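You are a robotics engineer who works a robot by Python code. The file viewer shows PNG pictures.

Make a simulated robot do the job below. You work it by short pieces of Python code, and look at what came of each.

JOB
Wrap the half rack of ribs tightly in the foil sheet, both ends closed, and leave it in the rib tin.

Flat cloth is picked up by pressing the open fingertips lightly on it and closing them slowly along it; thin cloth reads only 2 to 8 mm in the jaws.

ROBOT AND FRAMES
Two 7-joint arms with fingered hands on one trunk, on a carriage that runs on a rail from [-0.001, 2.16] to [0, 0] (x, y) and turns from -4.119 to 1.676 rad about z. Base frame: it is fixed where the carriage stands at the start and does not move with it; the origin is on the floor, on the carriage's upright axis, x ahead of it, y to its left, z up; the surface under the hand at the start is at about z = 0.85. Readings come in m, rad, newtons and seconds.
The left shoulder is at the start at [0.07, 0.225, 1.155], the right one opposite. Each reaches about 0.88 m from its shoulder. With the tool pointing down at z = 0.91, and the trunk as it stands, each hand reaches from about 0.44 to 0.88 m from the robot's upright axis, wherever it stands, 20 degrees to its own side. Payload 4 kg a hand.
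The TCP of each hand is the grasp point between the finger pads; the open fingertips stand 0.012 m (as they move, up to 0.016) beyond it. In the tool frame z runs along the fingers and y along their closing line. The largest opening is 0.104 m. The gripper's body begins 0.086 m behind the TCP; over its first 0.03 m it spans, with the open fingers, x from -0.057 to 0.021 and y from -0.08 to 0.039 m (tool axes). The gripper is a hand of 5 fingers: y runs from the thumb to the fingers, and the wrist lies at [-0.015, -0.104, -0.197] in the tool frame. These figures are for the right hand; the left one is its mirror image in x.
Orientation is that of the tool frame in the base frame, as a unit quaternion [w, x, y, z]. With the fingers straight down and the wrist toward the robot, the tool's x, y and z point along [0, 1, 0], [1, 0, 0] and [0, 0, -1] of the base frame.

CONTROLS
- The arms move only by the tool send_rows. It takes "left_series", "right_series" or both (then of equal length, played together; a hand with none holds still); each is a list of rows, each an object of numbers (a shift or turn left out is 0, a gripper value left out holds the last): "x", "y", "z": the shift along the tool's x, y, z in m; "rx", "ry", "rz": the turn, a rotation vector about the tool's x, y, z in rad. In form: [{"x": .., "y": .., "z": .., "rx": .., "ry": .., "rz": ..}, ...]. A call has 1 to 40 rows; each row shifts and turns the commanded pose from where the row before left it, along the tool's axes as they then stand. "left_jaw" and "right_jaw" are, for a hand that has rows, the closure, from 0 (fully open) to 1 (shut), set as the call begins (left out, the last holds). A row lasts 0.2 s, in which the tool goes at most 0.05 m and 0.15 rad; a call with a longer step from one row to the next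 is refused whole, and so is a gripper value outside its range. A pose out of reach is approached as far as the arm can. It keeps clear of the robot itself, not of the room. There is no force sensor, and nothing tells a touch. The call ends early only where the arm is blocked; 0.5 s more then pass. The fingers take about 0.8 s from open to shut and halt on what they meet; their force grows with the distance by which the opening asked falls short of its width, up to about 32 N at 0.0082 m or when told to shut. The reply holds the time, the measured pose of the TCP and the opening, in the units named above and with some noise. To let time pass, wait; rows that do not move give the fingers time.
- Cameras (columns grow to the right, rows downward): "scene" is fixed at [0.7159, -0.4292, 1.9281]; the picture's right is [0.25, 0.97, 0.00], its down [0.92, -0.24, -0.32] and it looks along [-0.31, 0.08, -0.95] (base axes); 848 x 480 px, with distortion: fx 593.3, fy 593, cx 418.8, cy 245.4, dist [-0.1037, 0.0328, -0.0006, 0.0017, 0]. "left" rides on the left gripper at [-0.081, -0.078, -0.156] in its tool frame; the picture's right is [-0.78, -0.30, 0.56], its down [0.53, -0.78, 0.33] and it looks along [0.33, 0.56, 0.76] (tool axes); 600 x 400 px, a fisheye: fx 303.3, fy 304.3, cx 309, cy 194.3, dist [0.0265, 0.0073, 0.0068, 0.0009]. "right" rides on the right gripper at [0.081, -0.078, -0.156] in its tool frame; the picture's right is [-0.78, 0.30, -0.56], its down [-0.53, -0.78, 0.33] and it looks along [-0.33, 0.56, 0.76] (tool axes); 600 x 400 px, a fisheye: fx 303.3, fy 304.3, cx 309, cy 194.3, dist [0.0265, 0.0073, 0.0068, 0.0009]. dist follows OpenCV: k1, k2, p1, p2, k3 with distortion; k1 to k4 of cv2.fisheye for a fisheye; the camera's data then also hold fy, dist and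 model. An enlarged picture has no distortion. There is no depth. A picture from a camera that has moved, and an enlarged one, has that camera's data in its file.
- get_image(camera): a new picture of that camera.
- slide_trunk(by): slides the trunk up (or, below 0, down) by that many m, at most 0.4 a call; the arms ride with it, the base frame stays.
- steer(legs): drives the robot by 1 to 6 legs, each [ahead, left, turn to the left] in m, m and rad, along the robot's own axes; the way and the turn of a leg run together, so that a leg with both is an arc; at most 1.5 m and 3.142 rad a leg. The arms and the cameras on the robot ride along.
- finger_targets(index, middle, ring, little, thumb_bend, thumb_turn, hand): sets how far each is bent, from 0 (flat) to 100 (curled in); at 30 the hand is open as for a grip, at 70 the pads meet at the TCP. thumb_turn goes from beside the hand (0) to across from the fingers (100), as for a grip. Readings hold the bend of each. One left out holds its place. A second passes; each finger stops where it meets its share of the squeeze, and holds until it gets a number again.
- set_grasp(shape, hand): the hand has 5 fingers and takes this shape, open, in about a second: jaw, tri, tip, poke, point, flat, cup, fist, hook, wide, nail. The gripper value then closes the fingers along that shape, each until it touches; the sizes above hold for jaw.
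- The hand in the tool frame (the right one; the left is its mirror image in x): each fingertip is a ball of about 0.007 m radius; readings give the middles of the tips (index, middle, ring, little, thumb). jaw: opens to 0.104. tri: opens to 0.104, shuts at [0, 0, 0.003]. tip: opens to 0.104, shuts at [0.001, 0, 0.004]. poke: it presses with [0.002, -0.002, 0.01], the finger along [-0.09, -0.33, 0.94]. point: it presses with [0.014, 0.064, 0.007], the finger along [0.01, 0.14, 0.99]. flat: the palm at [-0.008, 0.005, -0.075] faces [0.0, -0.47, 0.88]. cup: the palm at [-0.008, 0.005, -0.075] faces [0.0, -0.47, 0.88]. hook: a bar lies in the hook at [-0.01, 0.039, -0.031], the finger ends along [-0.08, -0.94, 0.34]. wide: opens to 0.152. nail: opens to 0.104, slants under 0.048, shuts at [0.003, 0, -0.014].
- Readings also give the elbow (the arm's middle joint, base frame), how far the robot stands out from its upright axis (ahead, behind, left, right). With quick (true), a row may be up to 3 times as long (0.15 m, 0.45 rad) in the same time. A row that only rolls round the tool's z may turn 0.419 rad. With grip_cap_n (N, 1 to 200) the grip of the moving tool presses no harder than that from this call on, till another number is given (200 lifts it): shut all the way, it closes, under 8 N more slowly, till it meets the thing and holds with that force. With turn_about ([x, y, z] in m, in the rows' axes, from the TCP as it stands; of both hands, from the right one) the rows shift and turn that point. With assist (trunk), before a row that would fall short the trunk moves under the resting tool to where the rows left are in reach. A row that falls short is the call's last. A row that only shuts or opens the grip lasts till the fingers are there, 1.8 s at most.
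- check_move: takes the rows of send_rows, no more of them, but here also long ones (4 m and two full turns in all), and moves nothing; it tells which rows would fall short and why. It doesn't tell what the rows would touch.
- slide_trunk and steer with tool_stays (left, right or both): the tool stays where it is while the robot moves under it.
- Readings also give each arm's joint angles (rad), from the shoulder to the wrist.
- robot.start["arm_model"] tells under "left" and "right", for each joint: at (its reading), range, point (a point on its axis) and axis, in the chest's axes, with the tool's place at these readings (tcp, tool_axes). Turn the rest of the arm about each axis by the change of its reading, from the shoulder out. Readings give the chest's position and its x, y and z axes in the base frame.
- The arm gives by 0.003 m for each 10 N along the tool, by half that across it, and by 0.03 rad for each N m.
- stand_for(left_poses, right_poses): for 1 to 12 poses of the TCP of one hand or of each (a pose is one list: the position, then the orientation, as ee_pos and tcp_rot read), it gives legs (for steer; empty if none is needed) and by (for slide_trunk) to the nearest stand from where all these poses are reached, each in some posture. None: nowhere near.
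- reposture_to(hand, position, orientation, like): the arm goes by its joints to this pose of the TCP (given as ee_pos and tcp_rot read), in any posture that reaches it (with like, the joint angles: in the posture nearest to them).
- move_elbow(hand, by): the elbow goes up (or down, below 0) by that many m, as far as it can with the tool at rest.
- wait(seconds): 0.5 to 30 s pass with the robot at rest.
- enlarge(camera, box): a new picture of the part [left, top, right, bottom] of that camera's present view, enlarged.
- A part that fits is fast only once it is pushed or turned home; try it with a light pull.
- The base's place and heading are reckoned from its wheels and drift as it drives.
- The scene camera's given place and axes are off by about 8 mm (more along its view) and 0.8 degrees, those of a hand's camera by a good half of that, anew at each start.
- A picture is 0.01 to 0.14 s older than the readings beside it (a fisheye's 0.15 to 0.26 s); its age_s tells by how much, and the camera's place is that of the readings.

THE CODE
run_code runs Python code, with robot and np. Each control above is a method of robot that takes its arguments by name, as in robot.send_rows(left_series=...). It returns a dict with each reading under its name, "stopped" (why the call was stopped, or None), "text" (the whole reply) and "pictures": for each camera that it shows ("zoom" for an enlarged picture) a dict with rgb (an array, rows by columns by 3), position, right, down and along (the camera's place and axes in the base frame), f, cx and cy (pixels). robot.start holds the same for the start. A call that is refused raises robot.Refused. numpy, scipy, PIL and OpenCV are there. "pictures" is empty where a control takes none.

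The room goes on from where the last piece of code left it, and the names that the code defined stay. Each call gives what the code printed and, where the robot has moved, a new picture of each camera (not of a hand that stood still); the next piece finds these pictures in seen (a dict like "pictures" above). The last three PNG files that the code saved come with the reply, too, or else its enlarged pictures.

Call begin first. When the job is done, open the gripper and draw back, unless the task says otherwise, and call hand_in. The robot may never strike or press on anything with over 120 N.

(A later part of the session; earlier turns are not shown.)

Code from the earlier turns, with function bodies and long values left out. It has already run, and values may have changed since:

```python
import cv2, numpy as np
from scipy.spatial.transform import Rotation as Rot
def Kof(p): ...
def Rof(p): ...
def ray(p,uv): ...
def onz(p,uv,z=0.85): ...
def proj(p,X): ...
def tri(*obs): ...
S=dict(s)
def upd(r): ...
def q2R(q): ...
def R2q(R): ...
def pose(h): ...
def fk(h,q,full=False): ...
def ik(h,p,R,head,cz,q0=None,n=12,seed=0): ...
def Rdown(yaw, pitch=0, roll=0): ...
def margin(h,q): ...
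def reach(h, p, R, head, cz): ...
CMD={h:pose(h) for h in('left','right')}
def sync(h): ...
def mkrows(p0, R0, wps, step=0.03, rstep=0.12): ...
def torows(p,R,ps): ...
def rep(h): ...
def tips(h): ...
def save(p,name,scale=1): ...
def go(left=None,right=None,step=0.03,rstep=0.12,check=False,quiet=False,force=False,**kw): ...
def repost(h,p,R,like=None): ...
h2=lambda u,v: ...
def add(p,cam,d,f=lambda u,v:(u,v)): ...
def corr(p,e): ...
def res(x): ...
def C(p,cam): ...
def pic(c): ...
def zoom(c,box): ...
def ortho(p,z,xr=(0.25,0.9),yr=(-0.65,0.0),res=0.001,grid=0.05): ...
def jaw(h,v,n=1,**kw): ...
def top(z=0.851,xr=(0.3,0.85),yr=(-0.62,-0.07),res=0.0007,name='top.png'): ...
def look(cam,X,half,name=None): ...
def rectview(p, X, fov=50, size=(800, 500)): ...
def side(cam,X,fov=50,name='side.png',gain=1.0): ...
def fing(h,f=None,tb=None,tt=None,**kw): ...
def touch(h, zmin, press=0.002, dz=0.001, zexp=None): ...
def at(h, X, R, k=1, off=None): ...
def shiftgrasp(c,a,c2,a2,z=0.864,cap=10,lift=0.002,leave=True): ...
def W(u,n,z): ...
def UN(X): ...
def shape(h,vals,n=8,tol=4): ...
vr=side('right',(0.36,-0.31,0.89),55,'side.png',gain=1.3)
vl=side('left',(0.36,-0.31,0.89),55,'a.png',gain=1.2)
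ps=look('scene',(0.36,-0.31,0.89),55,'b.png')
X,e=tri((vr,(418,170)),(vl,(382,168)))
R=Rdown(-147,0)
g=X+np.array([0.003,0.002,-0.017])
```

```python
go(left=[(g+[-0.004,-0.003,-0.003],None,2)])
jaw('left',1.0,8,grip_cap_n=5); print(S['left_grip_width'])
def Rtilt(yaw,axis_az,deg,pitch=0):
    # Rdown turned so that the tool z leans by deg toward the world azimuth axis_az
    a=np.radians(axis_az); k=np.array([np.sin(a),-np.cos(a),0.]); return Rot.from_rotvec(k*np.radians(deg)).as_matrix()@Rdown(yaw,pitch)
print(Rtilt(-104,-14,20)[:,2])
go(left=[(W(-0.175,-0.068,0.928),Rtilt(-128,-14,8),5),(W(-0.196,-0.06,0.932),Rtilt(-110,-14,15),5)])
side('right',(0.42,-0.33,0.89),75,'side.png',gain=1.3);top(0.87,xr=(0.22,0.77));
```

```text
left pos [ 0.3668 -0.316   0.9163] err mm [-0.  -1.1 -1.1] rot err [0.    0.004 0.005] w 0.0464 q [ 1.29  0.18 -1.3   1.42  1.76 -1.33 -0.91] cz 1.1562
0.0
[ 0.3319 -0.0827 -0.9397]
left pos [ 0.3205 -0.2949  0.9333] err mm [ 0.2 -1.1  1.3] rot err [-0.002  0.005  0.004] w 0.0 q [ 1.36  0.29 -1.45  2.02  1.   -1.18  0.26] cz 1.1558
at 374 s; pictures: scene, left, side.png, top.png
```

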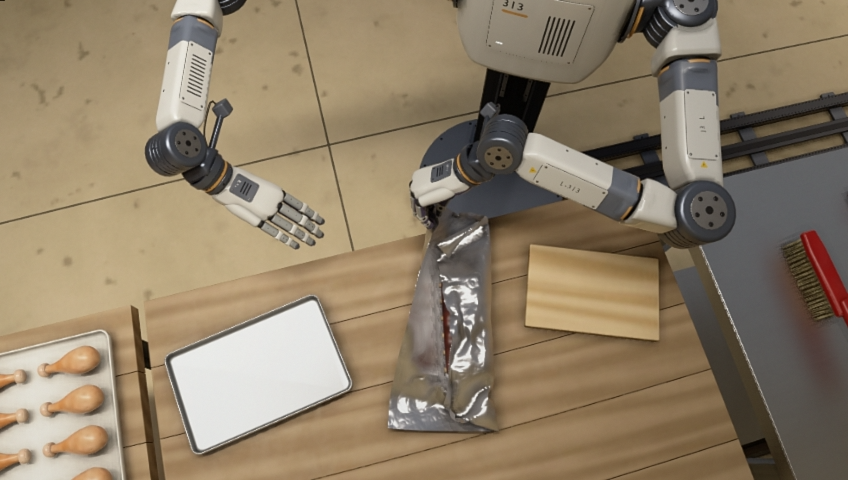

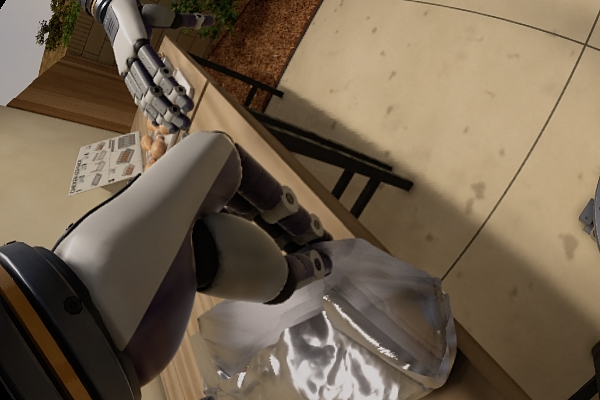

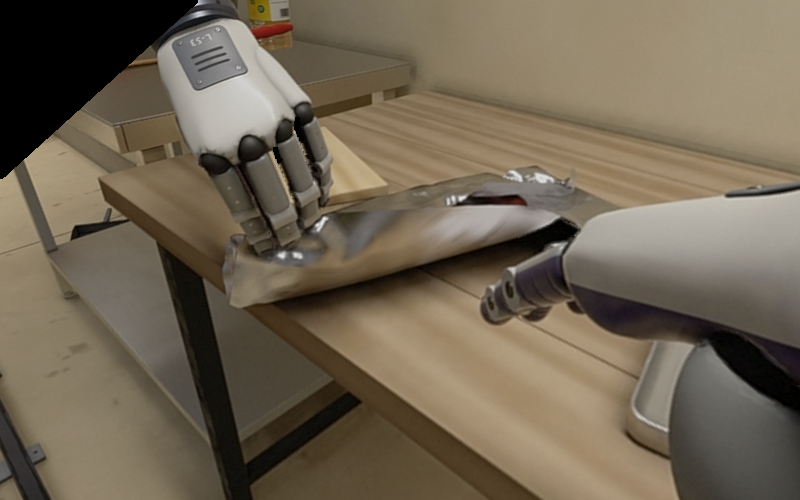

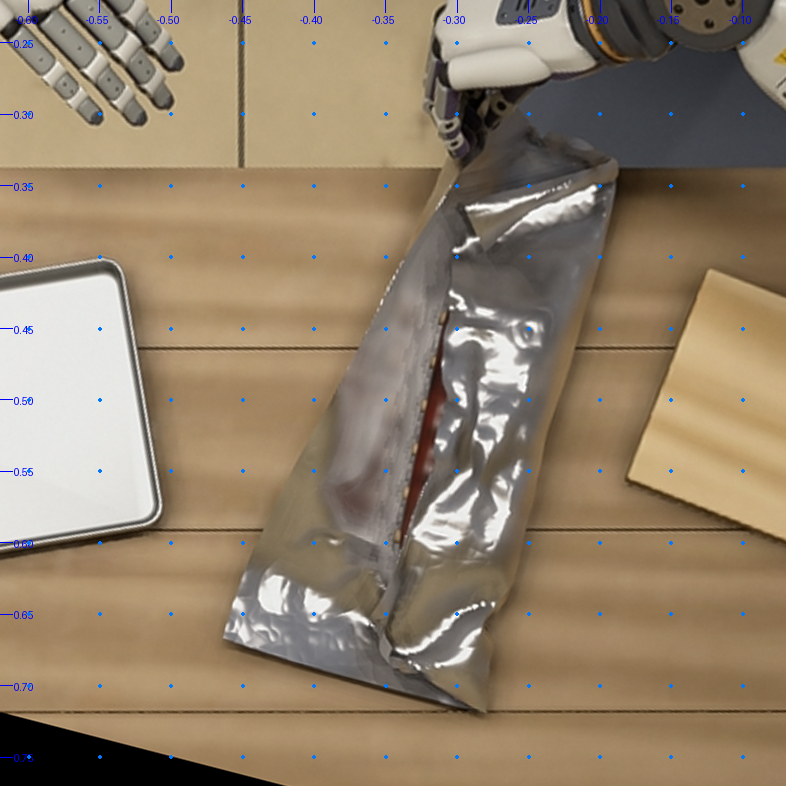

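```python
shape('right',[10,10,10,10,25,0])
Rr=Rdown(52,3)
go(right=[at('right',W(0.04,-0.175,0.94),Rr),at('right',W(0.05,-0.165,0.864),Rr)+(6,)])
print(tips('right'))
side('right',W(0.06,-0.08,0.87),70,'a.png',gain=1.3)
go(right=[at('right',W(0.06,-0.10,0.862),Rr)+(8,)])
side('right',W(0.06,-0.06,0.87),70,'side.png',gain=1.3);top(0.87,xr=(0.22,0.77));
```

```text
right 3 [10.0, 10.0, 10.0, 8.0, 29.0, 1.0] [[0.0098, 0.0858, -0.0142], [-0.011, 0.0913, -0.0071], [-0.0307, 0.0873, -0.0125], [-0.0493, 0.0705, -0.0297], [0.1077, -0.0334, -0.0818]]
right pos [ 0.4686 -0.5196  0.8515] err mm [-0.4  0.4 -0.6] rot err [ 0.001  0.001 -0.003] w 0.1538 q [ 1.43  0.64 -1.7   0.91  2.32 -1.11 -1.38] cz 1.1598
[[ 0.5134 -0.4468  0.8702]
 [ 0.5334 -0.455   0.8634]
 [ 0.5462 -0.4706  0.8685]
 [ 0.5499 -0.496   0.8848]
 [ 0.3615 -0.4818  0.9317]]
right pos [ 0.4937 -0.4595  0.8485] err mm [-0.8 -0.2 -1.6] rot err [ 0.001  0.003 -0.003] w 0.1538 q [ 1.47  0.59 -1.76  1.03  2.31 -0.99 -1.25] cz 1.1537
at 383 s; pictures: scene, right, a.png, side.png, top.png
```

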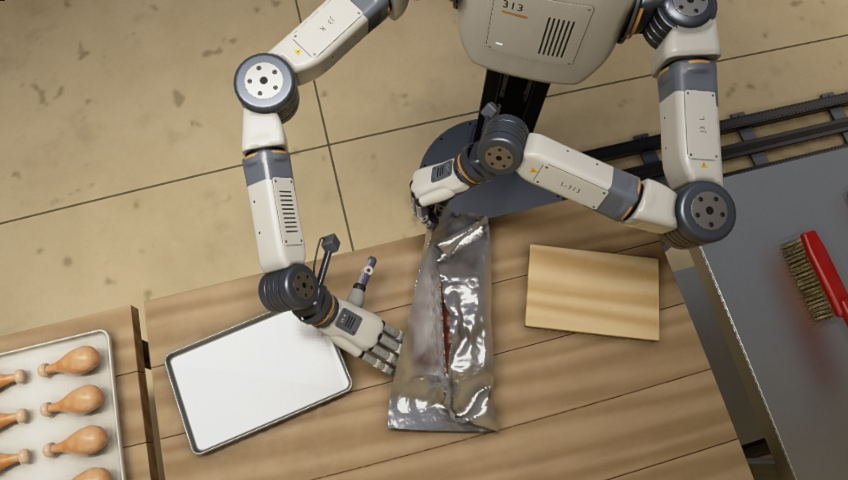

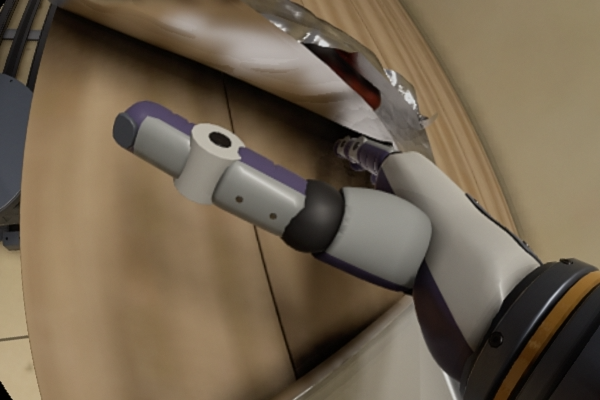

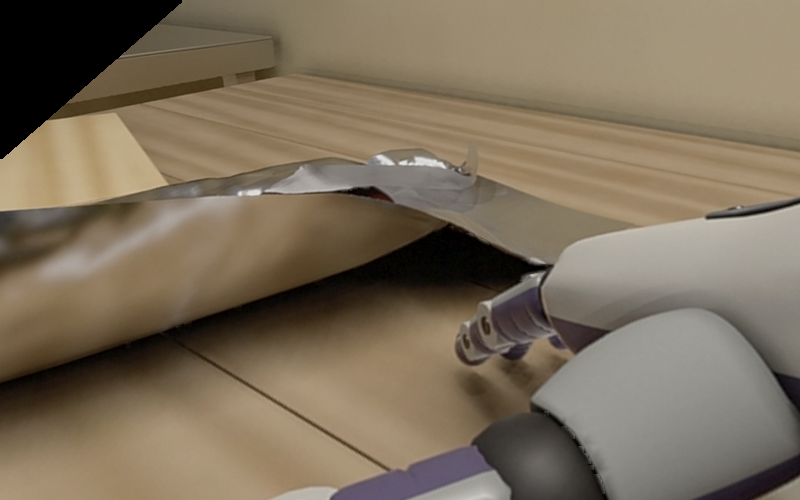

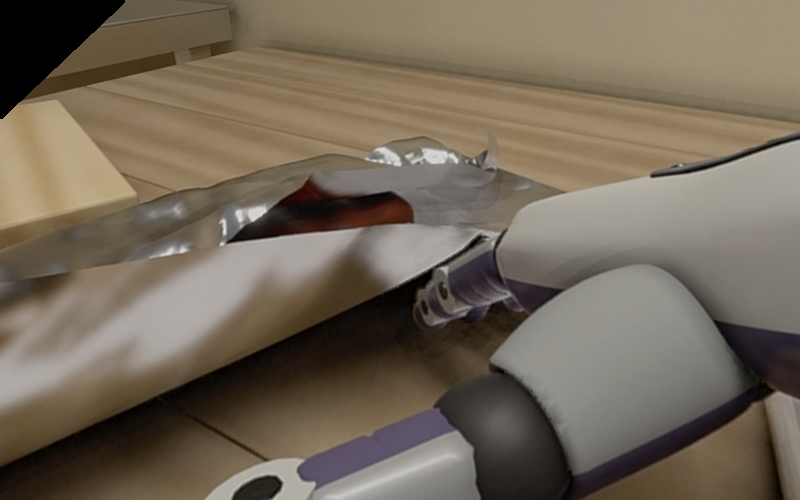

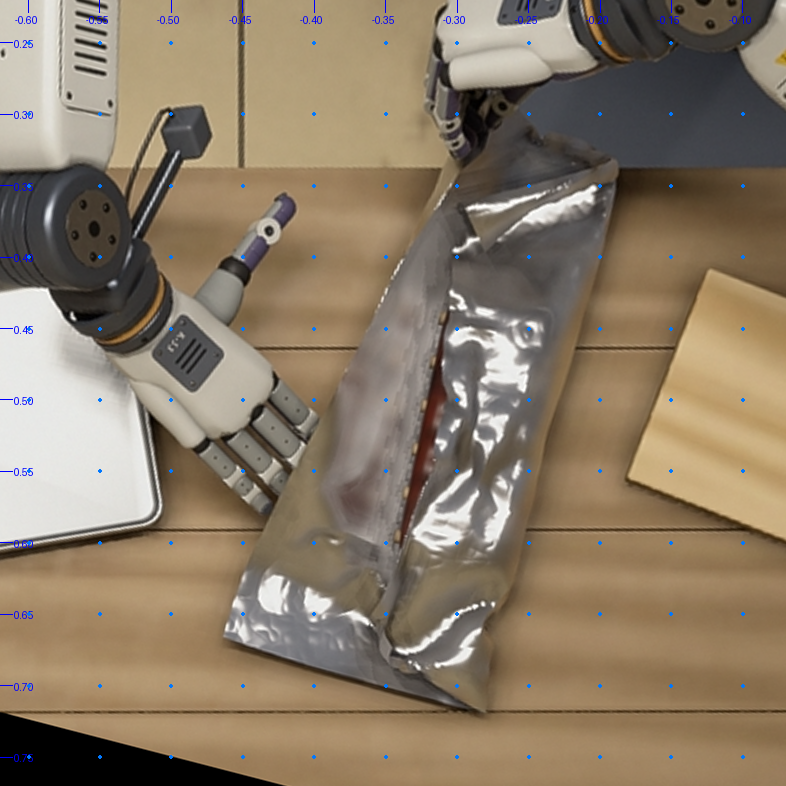

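```python
Rr=Rdown(48,3)
go(right=[at('right',W(0.085,-0.105,0.865),Rr)+(3,),at('right',W(0.088,-0.098,0.89),Rr)+(4,),at('right',W(0.088,-0.073,0.912),Rr)+(5,),at('right',W(0.088,-0.046,0.92),Rr)+(4,)])
side('right',W(0.06,-0.04,0.89),70,'side.png',gain=1.3);top(0.88,xr=(0.22,0.77));side('left',W(0.05,-0.03,0.88),60,'a.png');
```

```text
right pos [ 0.5294 -0.4109  0.9065] err mm [-0.9 -1.9 -1.6] rot err [ 0.002  0.002 -0.002] w 0.1538 q [ 1.59  0.52 -1.79  1.11  2.27 -0.94 -1.  ] cz 1.1521
at 387 s; pictures: scene, right, side.png, top.png, a.png
```

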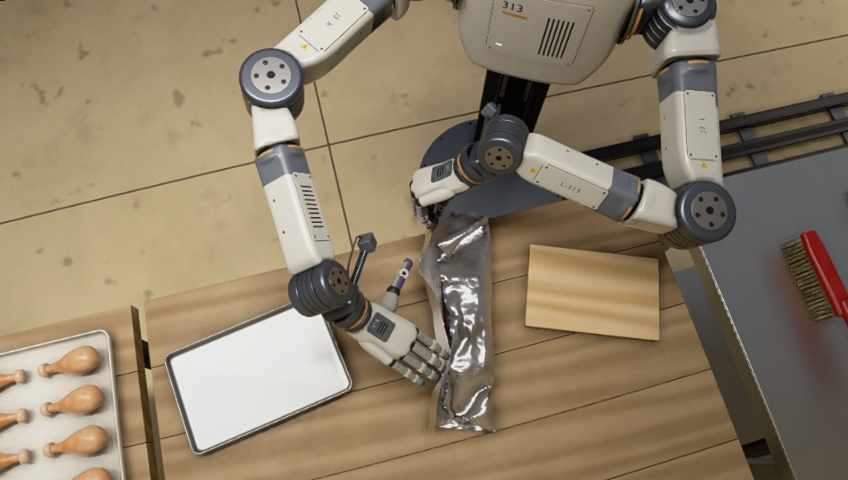

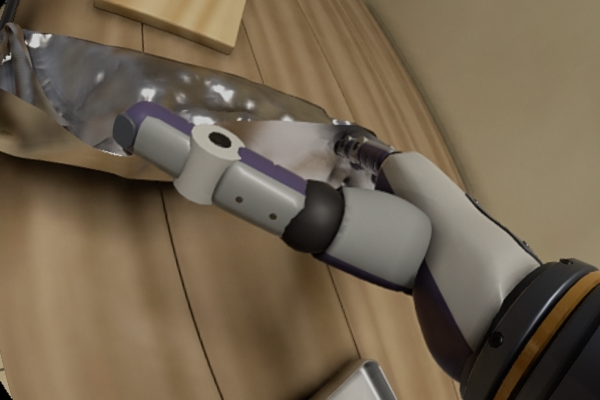

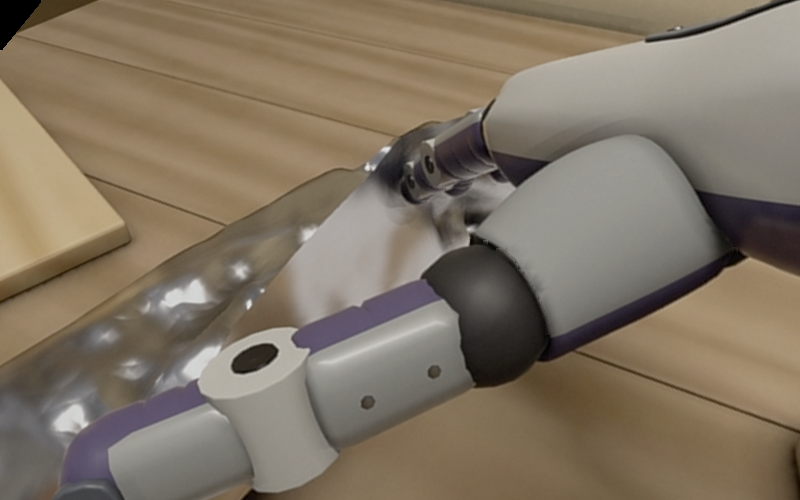

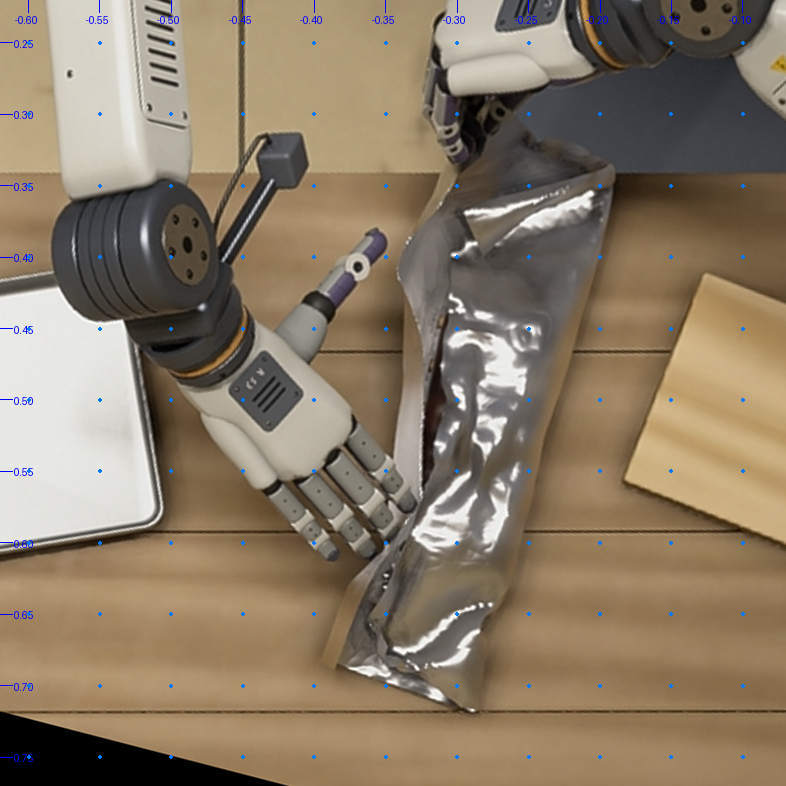

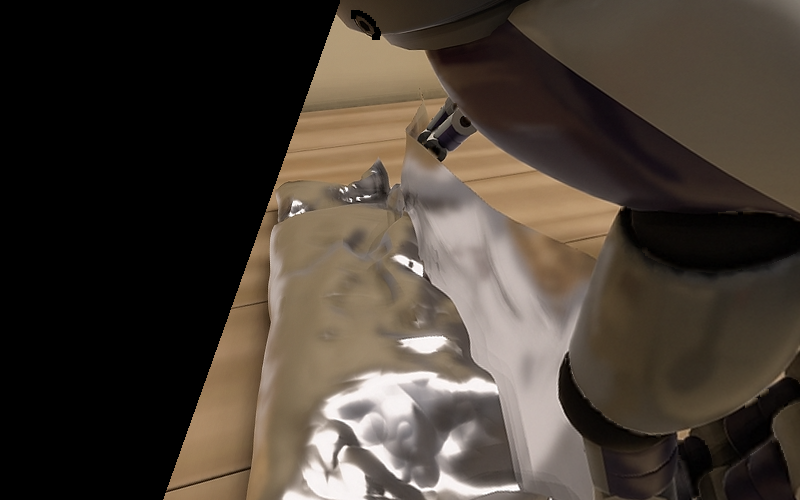

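```python
go(left=[(W(-0.2,-0.03,0.928),Rtilt(-106,-14,15,15),5),(W(-0.2,0.002,0.908),Rtilt(-104,-14,15,32),5)],
   right=[at('right',W(0.085,-0.025,0.916),Rr)+(5,),at('right',W(0.082,-0.003,0.903),Rr)+(5,)])
print(tips('right'))
side('right',W(0.0,-0.02,0.89),80,'side.png',gain=1.3);top(0.88,xr=(0.22,0.77));side('left',W(0.0,-0.0,0.88),70,'a.png');
```

```text
left pos [ 0.3309 -0.2322  0.9091] err mm [-0.5  0.5  1.1] rot err [ 0.003 -0.004  0.001] w 0.0 q [ 0.94  0.78 -1.39  2.27  0.61 -0.48  0.2 ] cz 1.1559
right pos [ 0.5338 -0.3663  0.8882] err mm [-1.1 -0.4 -2.9] rot err [ 0.002  0.002 -0.002] w 0.1538 q [ 1.58  0.48 -1.82  1.19  2.22 -0.83 -0.91] cz 1.1559
[[ 0.5835 -0.2967  0.9069]
 [ 0.6029 -0.3063  0.9   ]
 [ 0.6146 -0.3227  0.9052]
 [ 0.6166 -0.3483  0.9214]
 [ 0.4296 -0.3213  0.9686]]
at 389 s; pictures: scene, right, left, side.png, top.png, a.png
```

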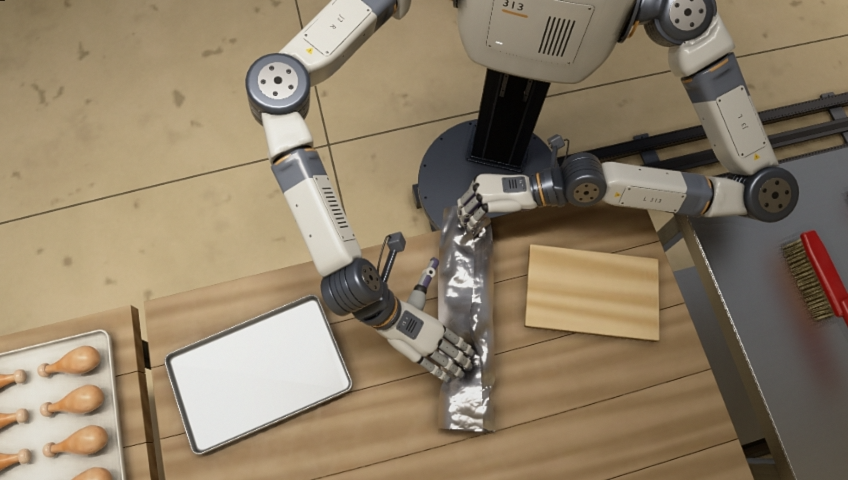

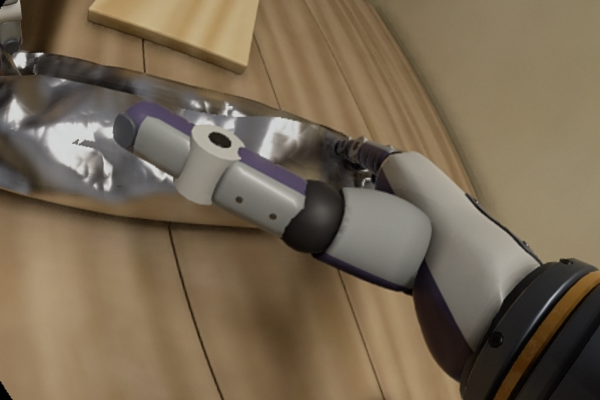

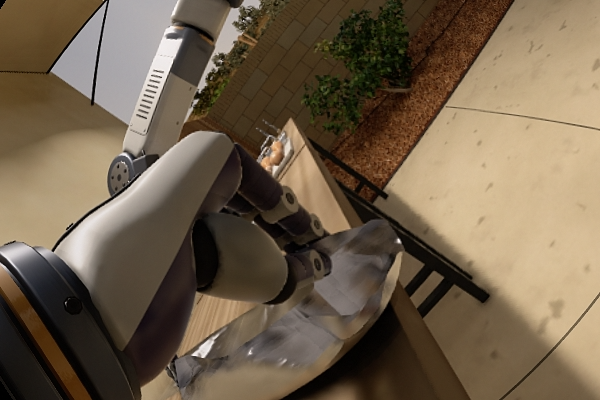

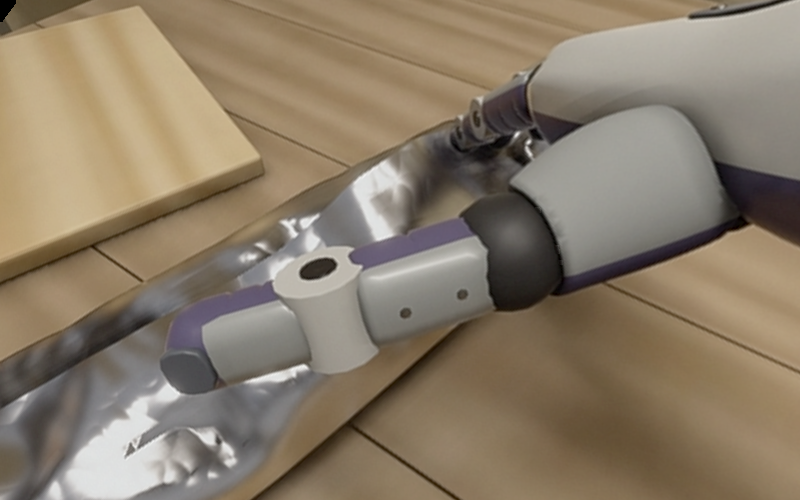

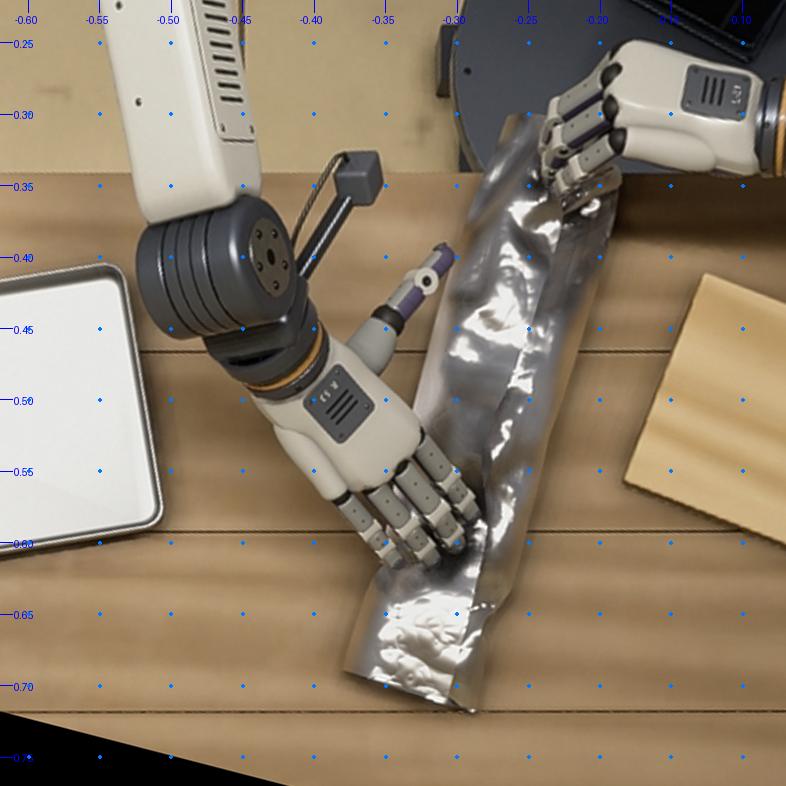

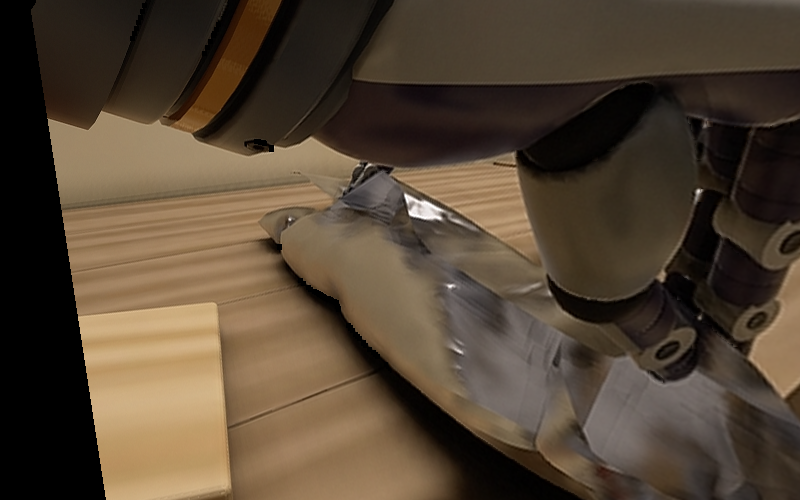

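```python
go(left=[(W(-0.198,0.018,0.89),Rtilt(-104,-14,15,38),5)],
   right=[at('right',W(0.08,0.008,0.897),Rr)+(5,)])
side('left',W(0.0,-0.0,0.88),70,'a.png')
jaw('left',0.8,4,grip_cap_n=200)
p0,R0=CMD['left']
go(left=[(p0+[-0.035,0.03,0.012],None,5),(p0+[-0.03,0.08,0.08],None),((0.42,-0.10,1.0),Rdown(-70,10))])
jaw('left',0.0,2)
top(0.88,xr=(0.22,0.77));side('left',W(0.0,-0.0,0.88),85,'b.png');
```

```text
left pos [ 0.3369 -0.2187  0.8909] err mm [-0.3 -1.1  0.9] rot err [-0.    -0.003  0.002] w 0.0 q [ 0.86  0.86 -1.41  2.23  0.58 -0.24  0.14] cz 1.1558
right pos [ 0.5352 -0.3553  0.8831] err mm [-0.4 -0.6 -2. ] rot err [ 0.002  0.002 -0.002] w 0.1538 q [ 1.57  0.47 -1.83  1.21  2.2  -0.8  -0.89] cz 1.1558
left hand would fall short: row 8, 9, 10, 12 (row 8: joint 4 at its end (1 is at the shoulder); short by 0.026 m and 0.0 rad; another posture of the arm reaches the last pose; with assist the robot looks for a place from which the rows are in reach)
left fingertips at the last pose, as now bent (base frame): [[0.421, -0.12, 0.999], [0.437, -0.114, 0.999], [0.452, -0.108, 1.003], [0.466, -0.103, 1.015], [0.414, -0.084, 0.994]]
Traceback (most recent call last):
  File "code71", line 7, in <module>
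    go(left=[(p0+[-0.035,0.03,0.012],None,5),(p0+[-0.03,0.08,0.08],None),((0.42,-0.10,1.0),Rdown(-70,10))])
    ~~^^^^^^^^^^^^^^^^^^^^^^^^^^^^^^^^^^^^^^^^^^^^^^^^^^^^^^^^^^^^^^^^^^^^^^^^^^^^^^^^^^^^^^^^^^^^^^^^^^^^^
  File "code6", line 14, in go
    print(c['text']); raise RuntimeError('would fall short')
                      ^^^^^^^^^^^^^^^^^^^^^^^^^^^^^^^^^^^^^^
RuntimeError: would fall short
at 393 s; pictures: scene, right, left, a.png
```

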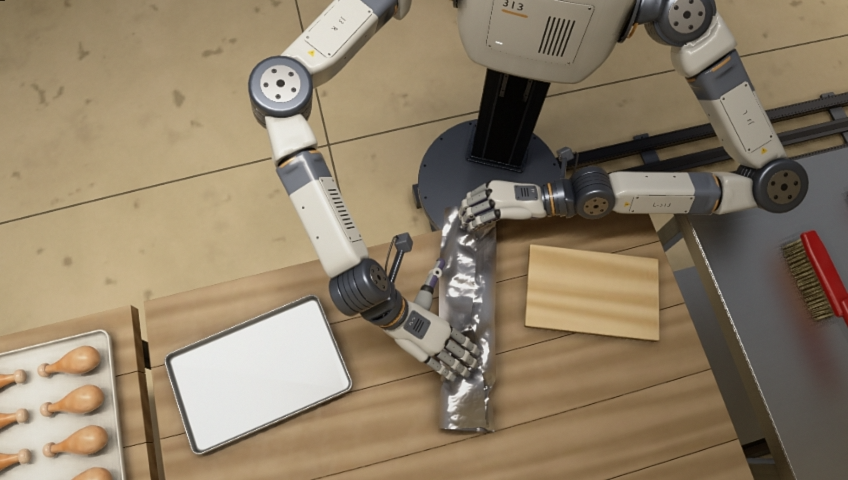

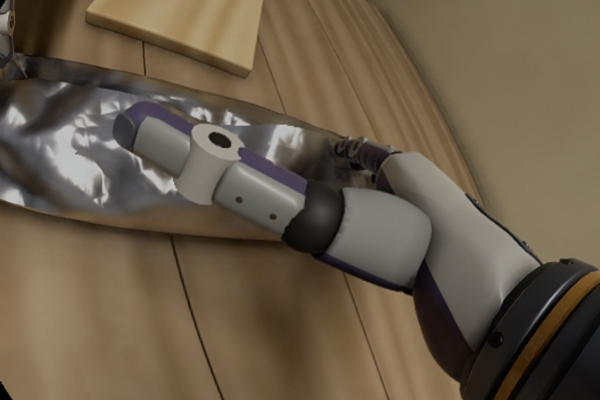

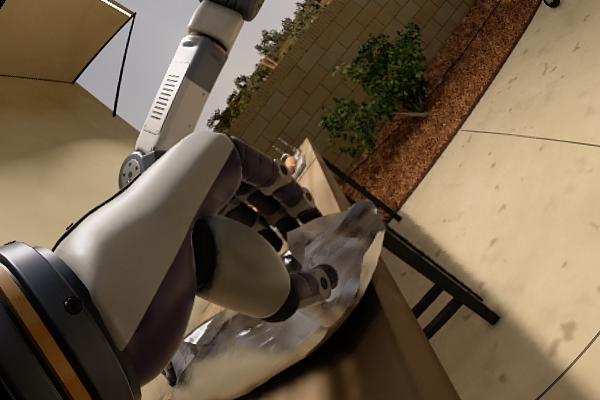

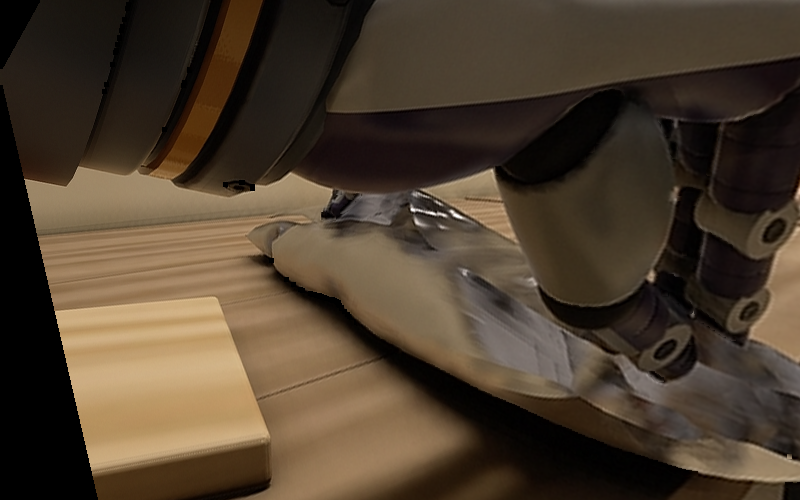

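```python
p0,R0=CMD['left']
go(left=[(p0+[-0.003,0.03,0.014],Rtilt(-104,-14,10,30),5),(p0+[0.02,0.055,0.06],Rtilt(-100,-14,0,15)),((0.50,-0.08,1.0),Rdown(-85,5))])
jaw('left',0.0,2)
top(0.88,xr=(0.22,0.77));side('left',W(0.0,-0.0,0.88),85,'b.png');
```

```text
left pos [ 0.5016 -0.0783  1.0018] err mm [1.6 1.7 1.8] rot err [-0.005  0.002  0.001] w 0.0215 q [ 1.5   1.16 -1.38  2.12  1.64 -0.96 -0.03] cz 1.1556
at 402 s; pictures: scene, left, top.png, b.png
```

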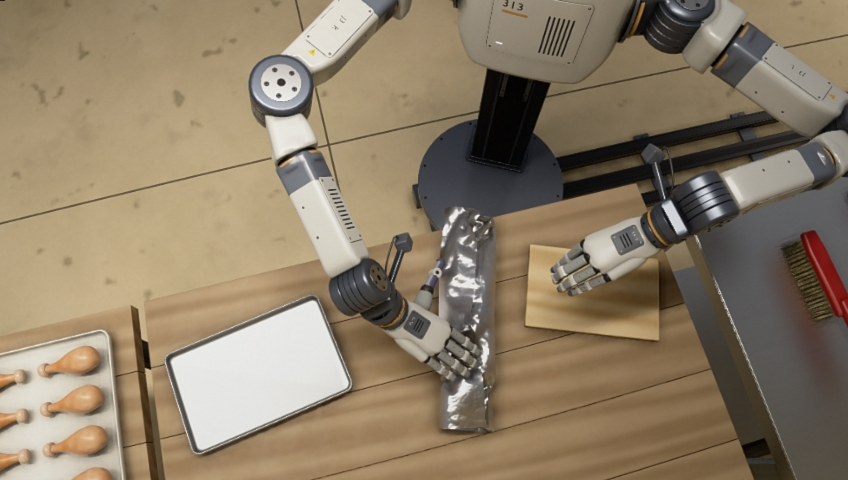

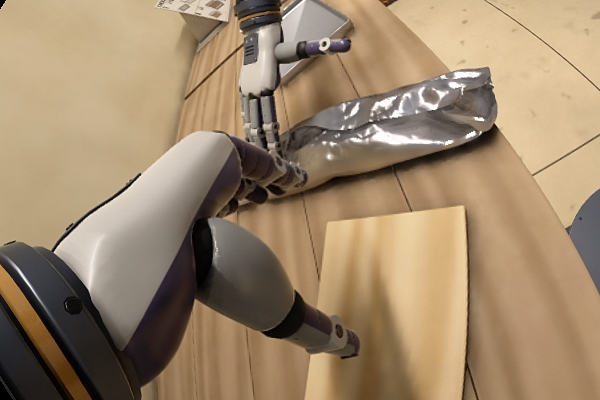

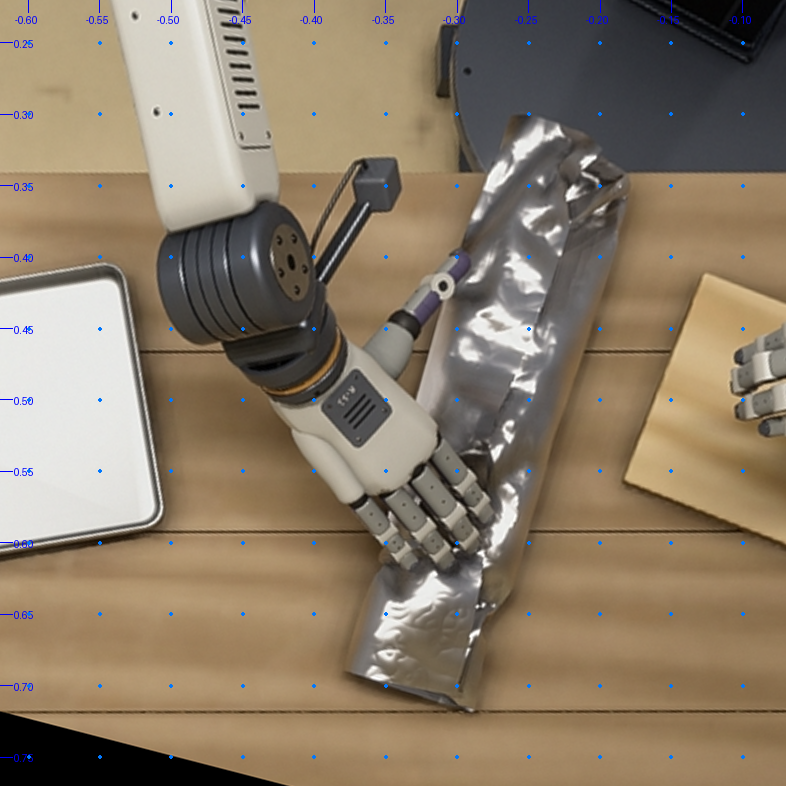

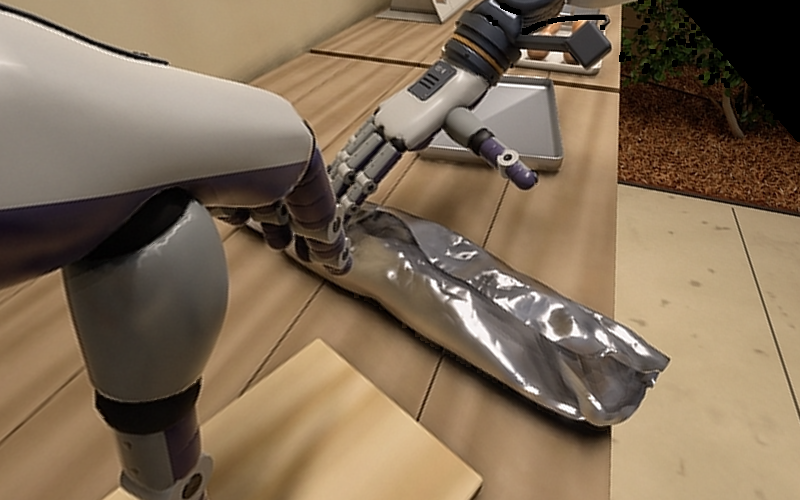

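```python
p0,R0=CMD['right']
go(right=[(p0+[0,0,0.05],None,4),at('right',W(-0.05,-0.12,1.0),Rdown(10,0))],left=[((0.62,-0.12,0.97),Rdown(-95,15))])
shape('right',[42,42,42,42,20,0])
top(0.875,xr=(0.22,0.77));side('left',W(0.0,-0.0,0.87),85,'b.png');side('right',W(0.0,0.0,0.87),80,'side.png',gain=1.3);
```

```text
left pos [ 0.6188 -0.1198  0.9711] err mm [-1.2  0.2  1.1] rot err [-0.001  0.001  0.   ] w 0.0975 q [ 1.34  0.96 -1.3   1.56  2.02 -0.92 -0.76] cz 1.1538
right pos [ 0.3551 -0.3924  0.9945] err mm [-0.5 -0.   1.6] rot err [-0.001 -0.002 -0.   ] w 0.1538 q [ 2.15  1.01 -2.14  2.11  1.52 -0.77  0.46] cz 1.1538
right 1 [42.0, 39.0, 41.0, 42.0, 24.0, 2.0] [[0.006, 0.0441, 0.0046], [-0.0105, 0.0472, 0.0063], [-0.0286, 0.0446, 0.0004], [-0.0435, 0.0448, -0.0126], [0.1071, -0.0352, -0.0843]]
at 410 s; pictures: scene, right, left, top.png, b.png, side.png
```

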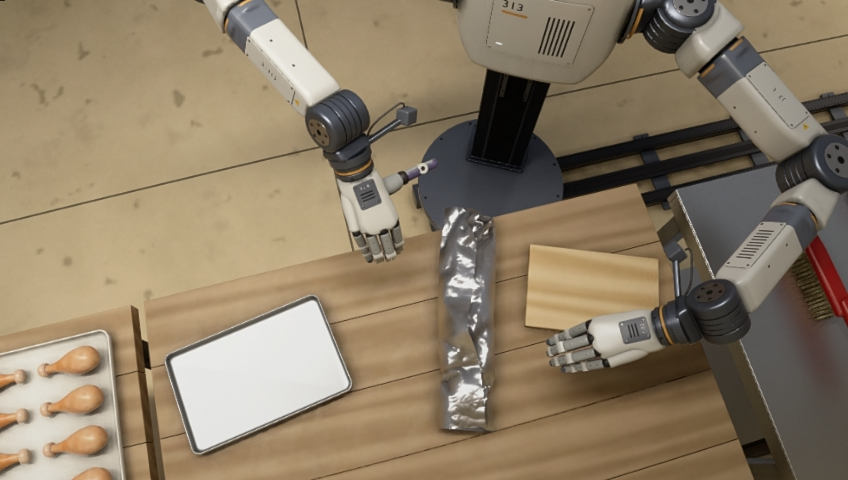

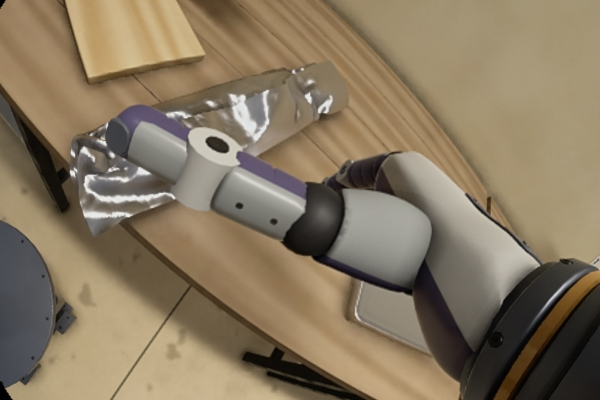

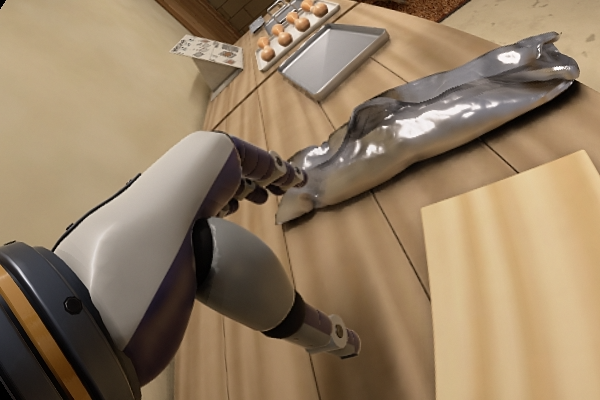

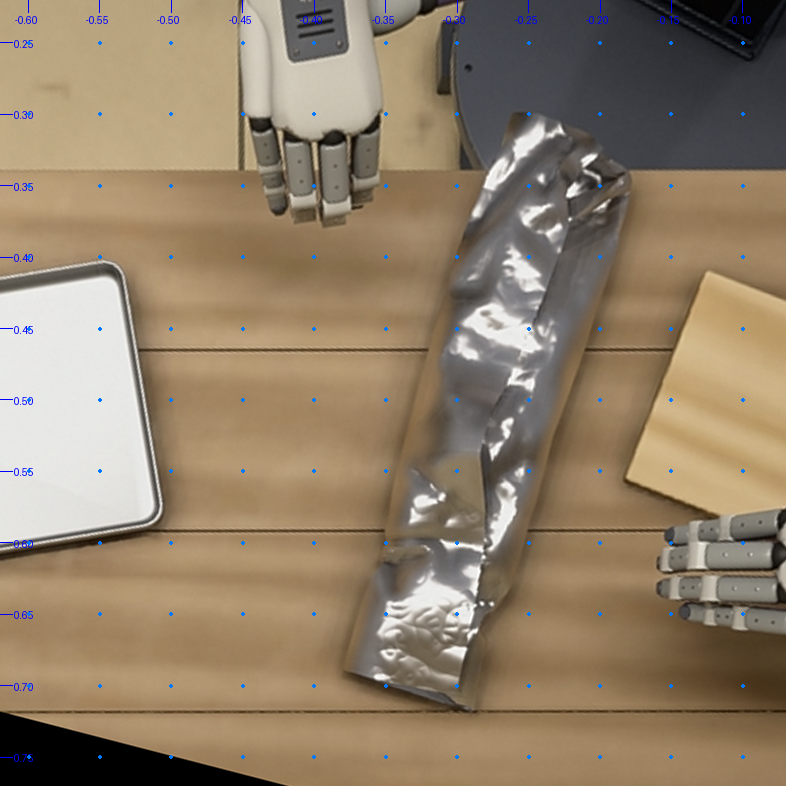

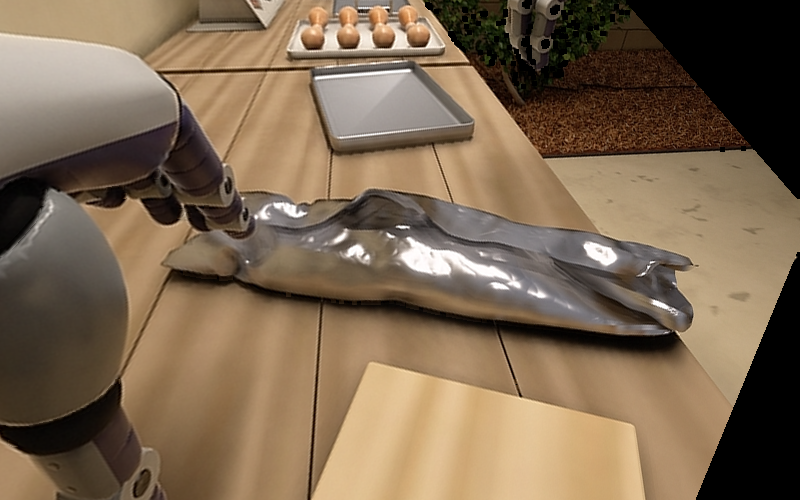

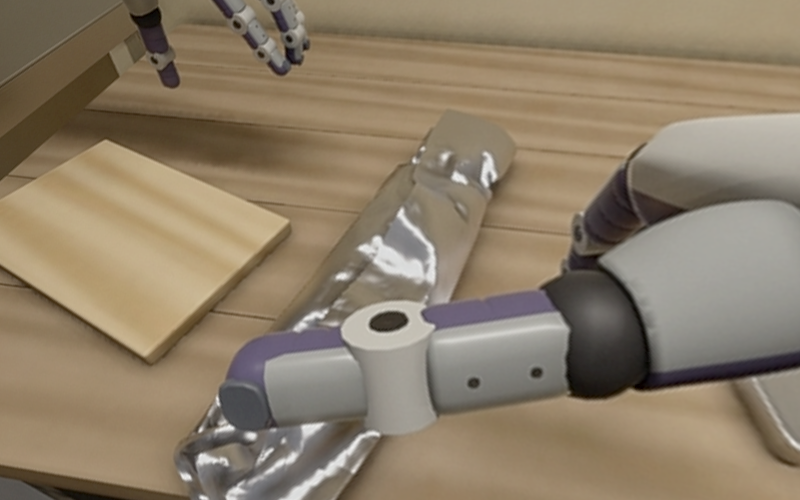

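```python
AC=np.array([0.528,-0.282]); AA=-15.5
Rp=Rdown(AA,0,0); Rp=Rot.from_rotvec(np.radians(5)*np.array([np.cos(np.radians(AA)),np.sin(np.radians(AA)),0])).as_matrix()@Rp
print(np.array(S['right_fingertips'])@Rp.T)
def lag(h): return np.round((pose(h)[0]-CMD[h][0])*1000,1)
def pat(h,R,pts,up,n=3):
    go(**{h:[at(h,W(*pts[0]),R)]+[at(h,W(*p),R)+(n,) for p in pts[1:]]},quiet=True)
    print('pat',pts[-1],'lag',lag(h),'tips',np.round([UN(t) for t in tips(h)[:3]],3).tolist())
    go(**{h:[at(h,W(*up),R)+(2,)]},quiet=True)
pat('right',Rp,[(0.02,0.0,0.94),(0.02,0.0,0.905),(0.02,0.0,0.894)],(0.02,0,0.93))
pat('right',Rp,[(0.13,0.0,0.93),(0.13,0.0,0.893),(0.124,0.0,0.875),(0.114,0.0,0.863)],(0.12,0,0.93))
top(0.875,xr=(0.22,0.77));side('left',W(0.06,-0.0,0.87),60,'b.png');
```

```text
[[ 0.0442 -0.0056 -0.0041]
 [ 0.0428 -0.0222 -0.0072]
 [ 0.0354 -0.0393 -0.0029]
 [ 0.0313 -0.0548  0.0088]
 [-0.0074  0.1051  0.0933]]
pat (0.02, 0.0, 0.894) lag [ 0.3 -0.7 -1. ] tips [[0.017, 0.016, 0.896], [0.016, -0.001, 0.895], [0.017, -0.018, 0.897]]
pat (0.114, 0.0, 0.863) lag [-0.3  1.  -0.2] tips [[0.115, 0.018, 0.864], [0.113, 0.001, 0.863], [0.115, -0.016, 0.865]]
at 421 s; pictures: scene, right, top.png, b.png
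```

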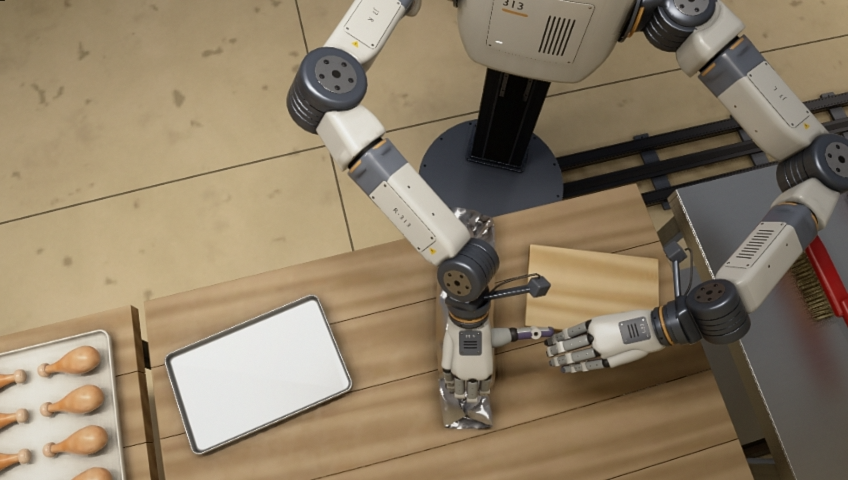

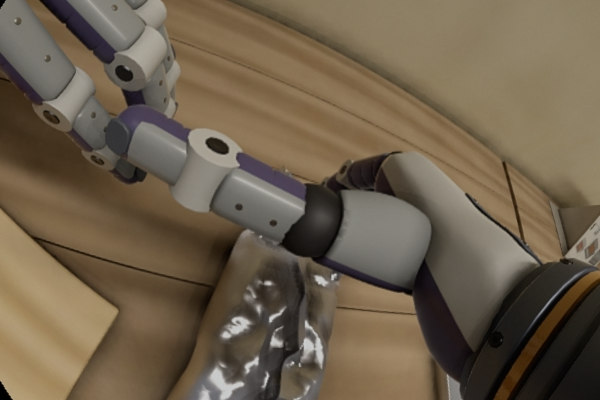

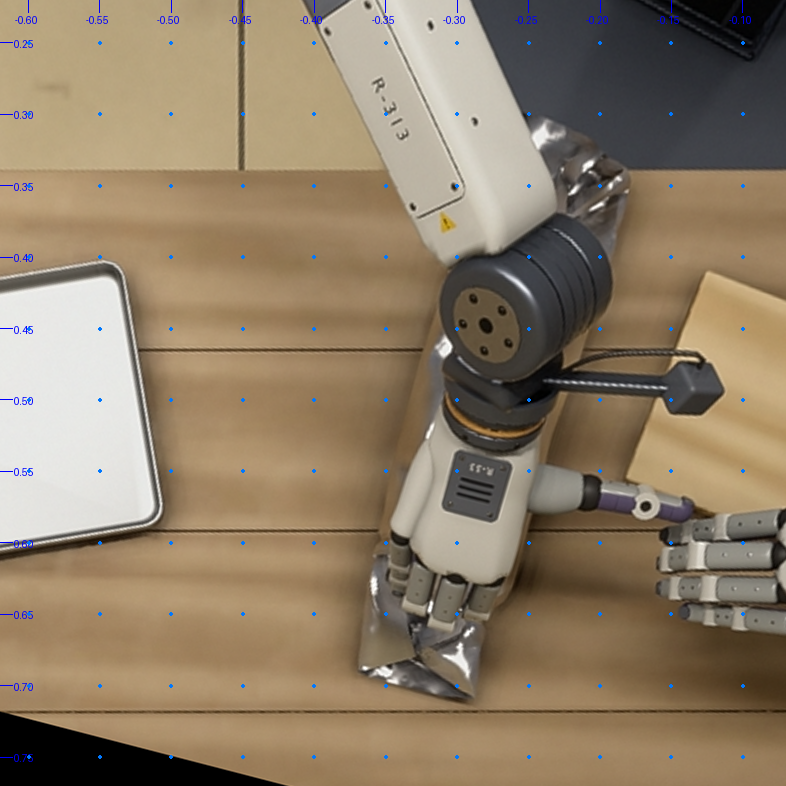

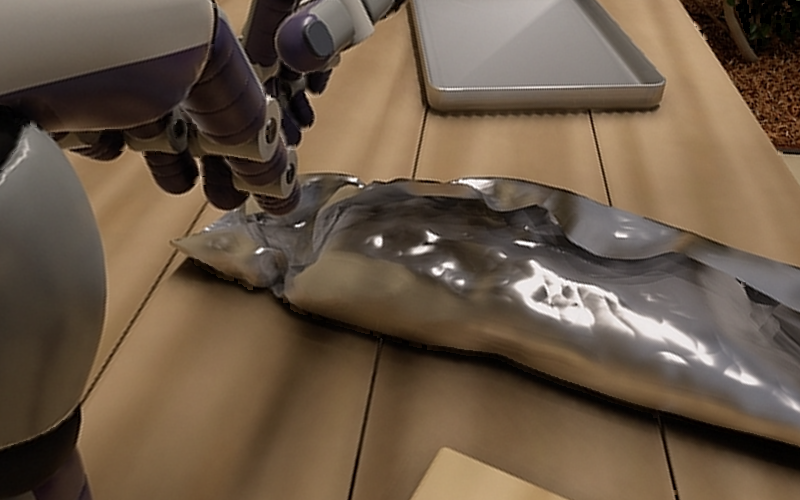

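```python
go(left=[((0.68,-0.06,0.96),Rdown(-100,25))],right=[at('right',W(0.1,-0.05,0.99),Rp),((0.34,-0.42,1.0),Rdown(5,20))])
shape('right',[42,42,42,42,15,97])
top(0.875,xr=(0.22,0.77));side('left',W(0.0,-0.0,0.87),70,'b.png');side('right',W(0.0,0.0,0.87),60,'side.png',gain=1.3);
```

```text
left pos [ 0.678  -0.0599  0.9598] err mm [-2.   0.1 -0.2] rot err [-0.003  0.001  0.   ] w 0.0967 q [ 1.2   0.97 -1.15  1.24  2.34 -1.11 -1.26] cz 1.1557
right pos [ 0.34   -0.4207  1.0014] err mm [ 0.  -0.7  1.4] rot err [ 0.001 -0.002 -0.005] w 0.1416 q [ 2.07  1.33 -2.14  2.29  1.02 -0.54  0.7 ] cz 1.1557
right 2 [42.0, 42.0, 42.0, 44.0, 13.0, 91.0] [[0.006, 0.0441, 0.0046], [-0.0108, 0.0423, 0.004], [-0.0274, 0.0442, 0.0004], [-0.0423, 0.0417, -0.0113], [0.0101, -0.0717, -0.0042]]
at 430 s; pictures: scene, right, left, top.png, b.png, side.png
```

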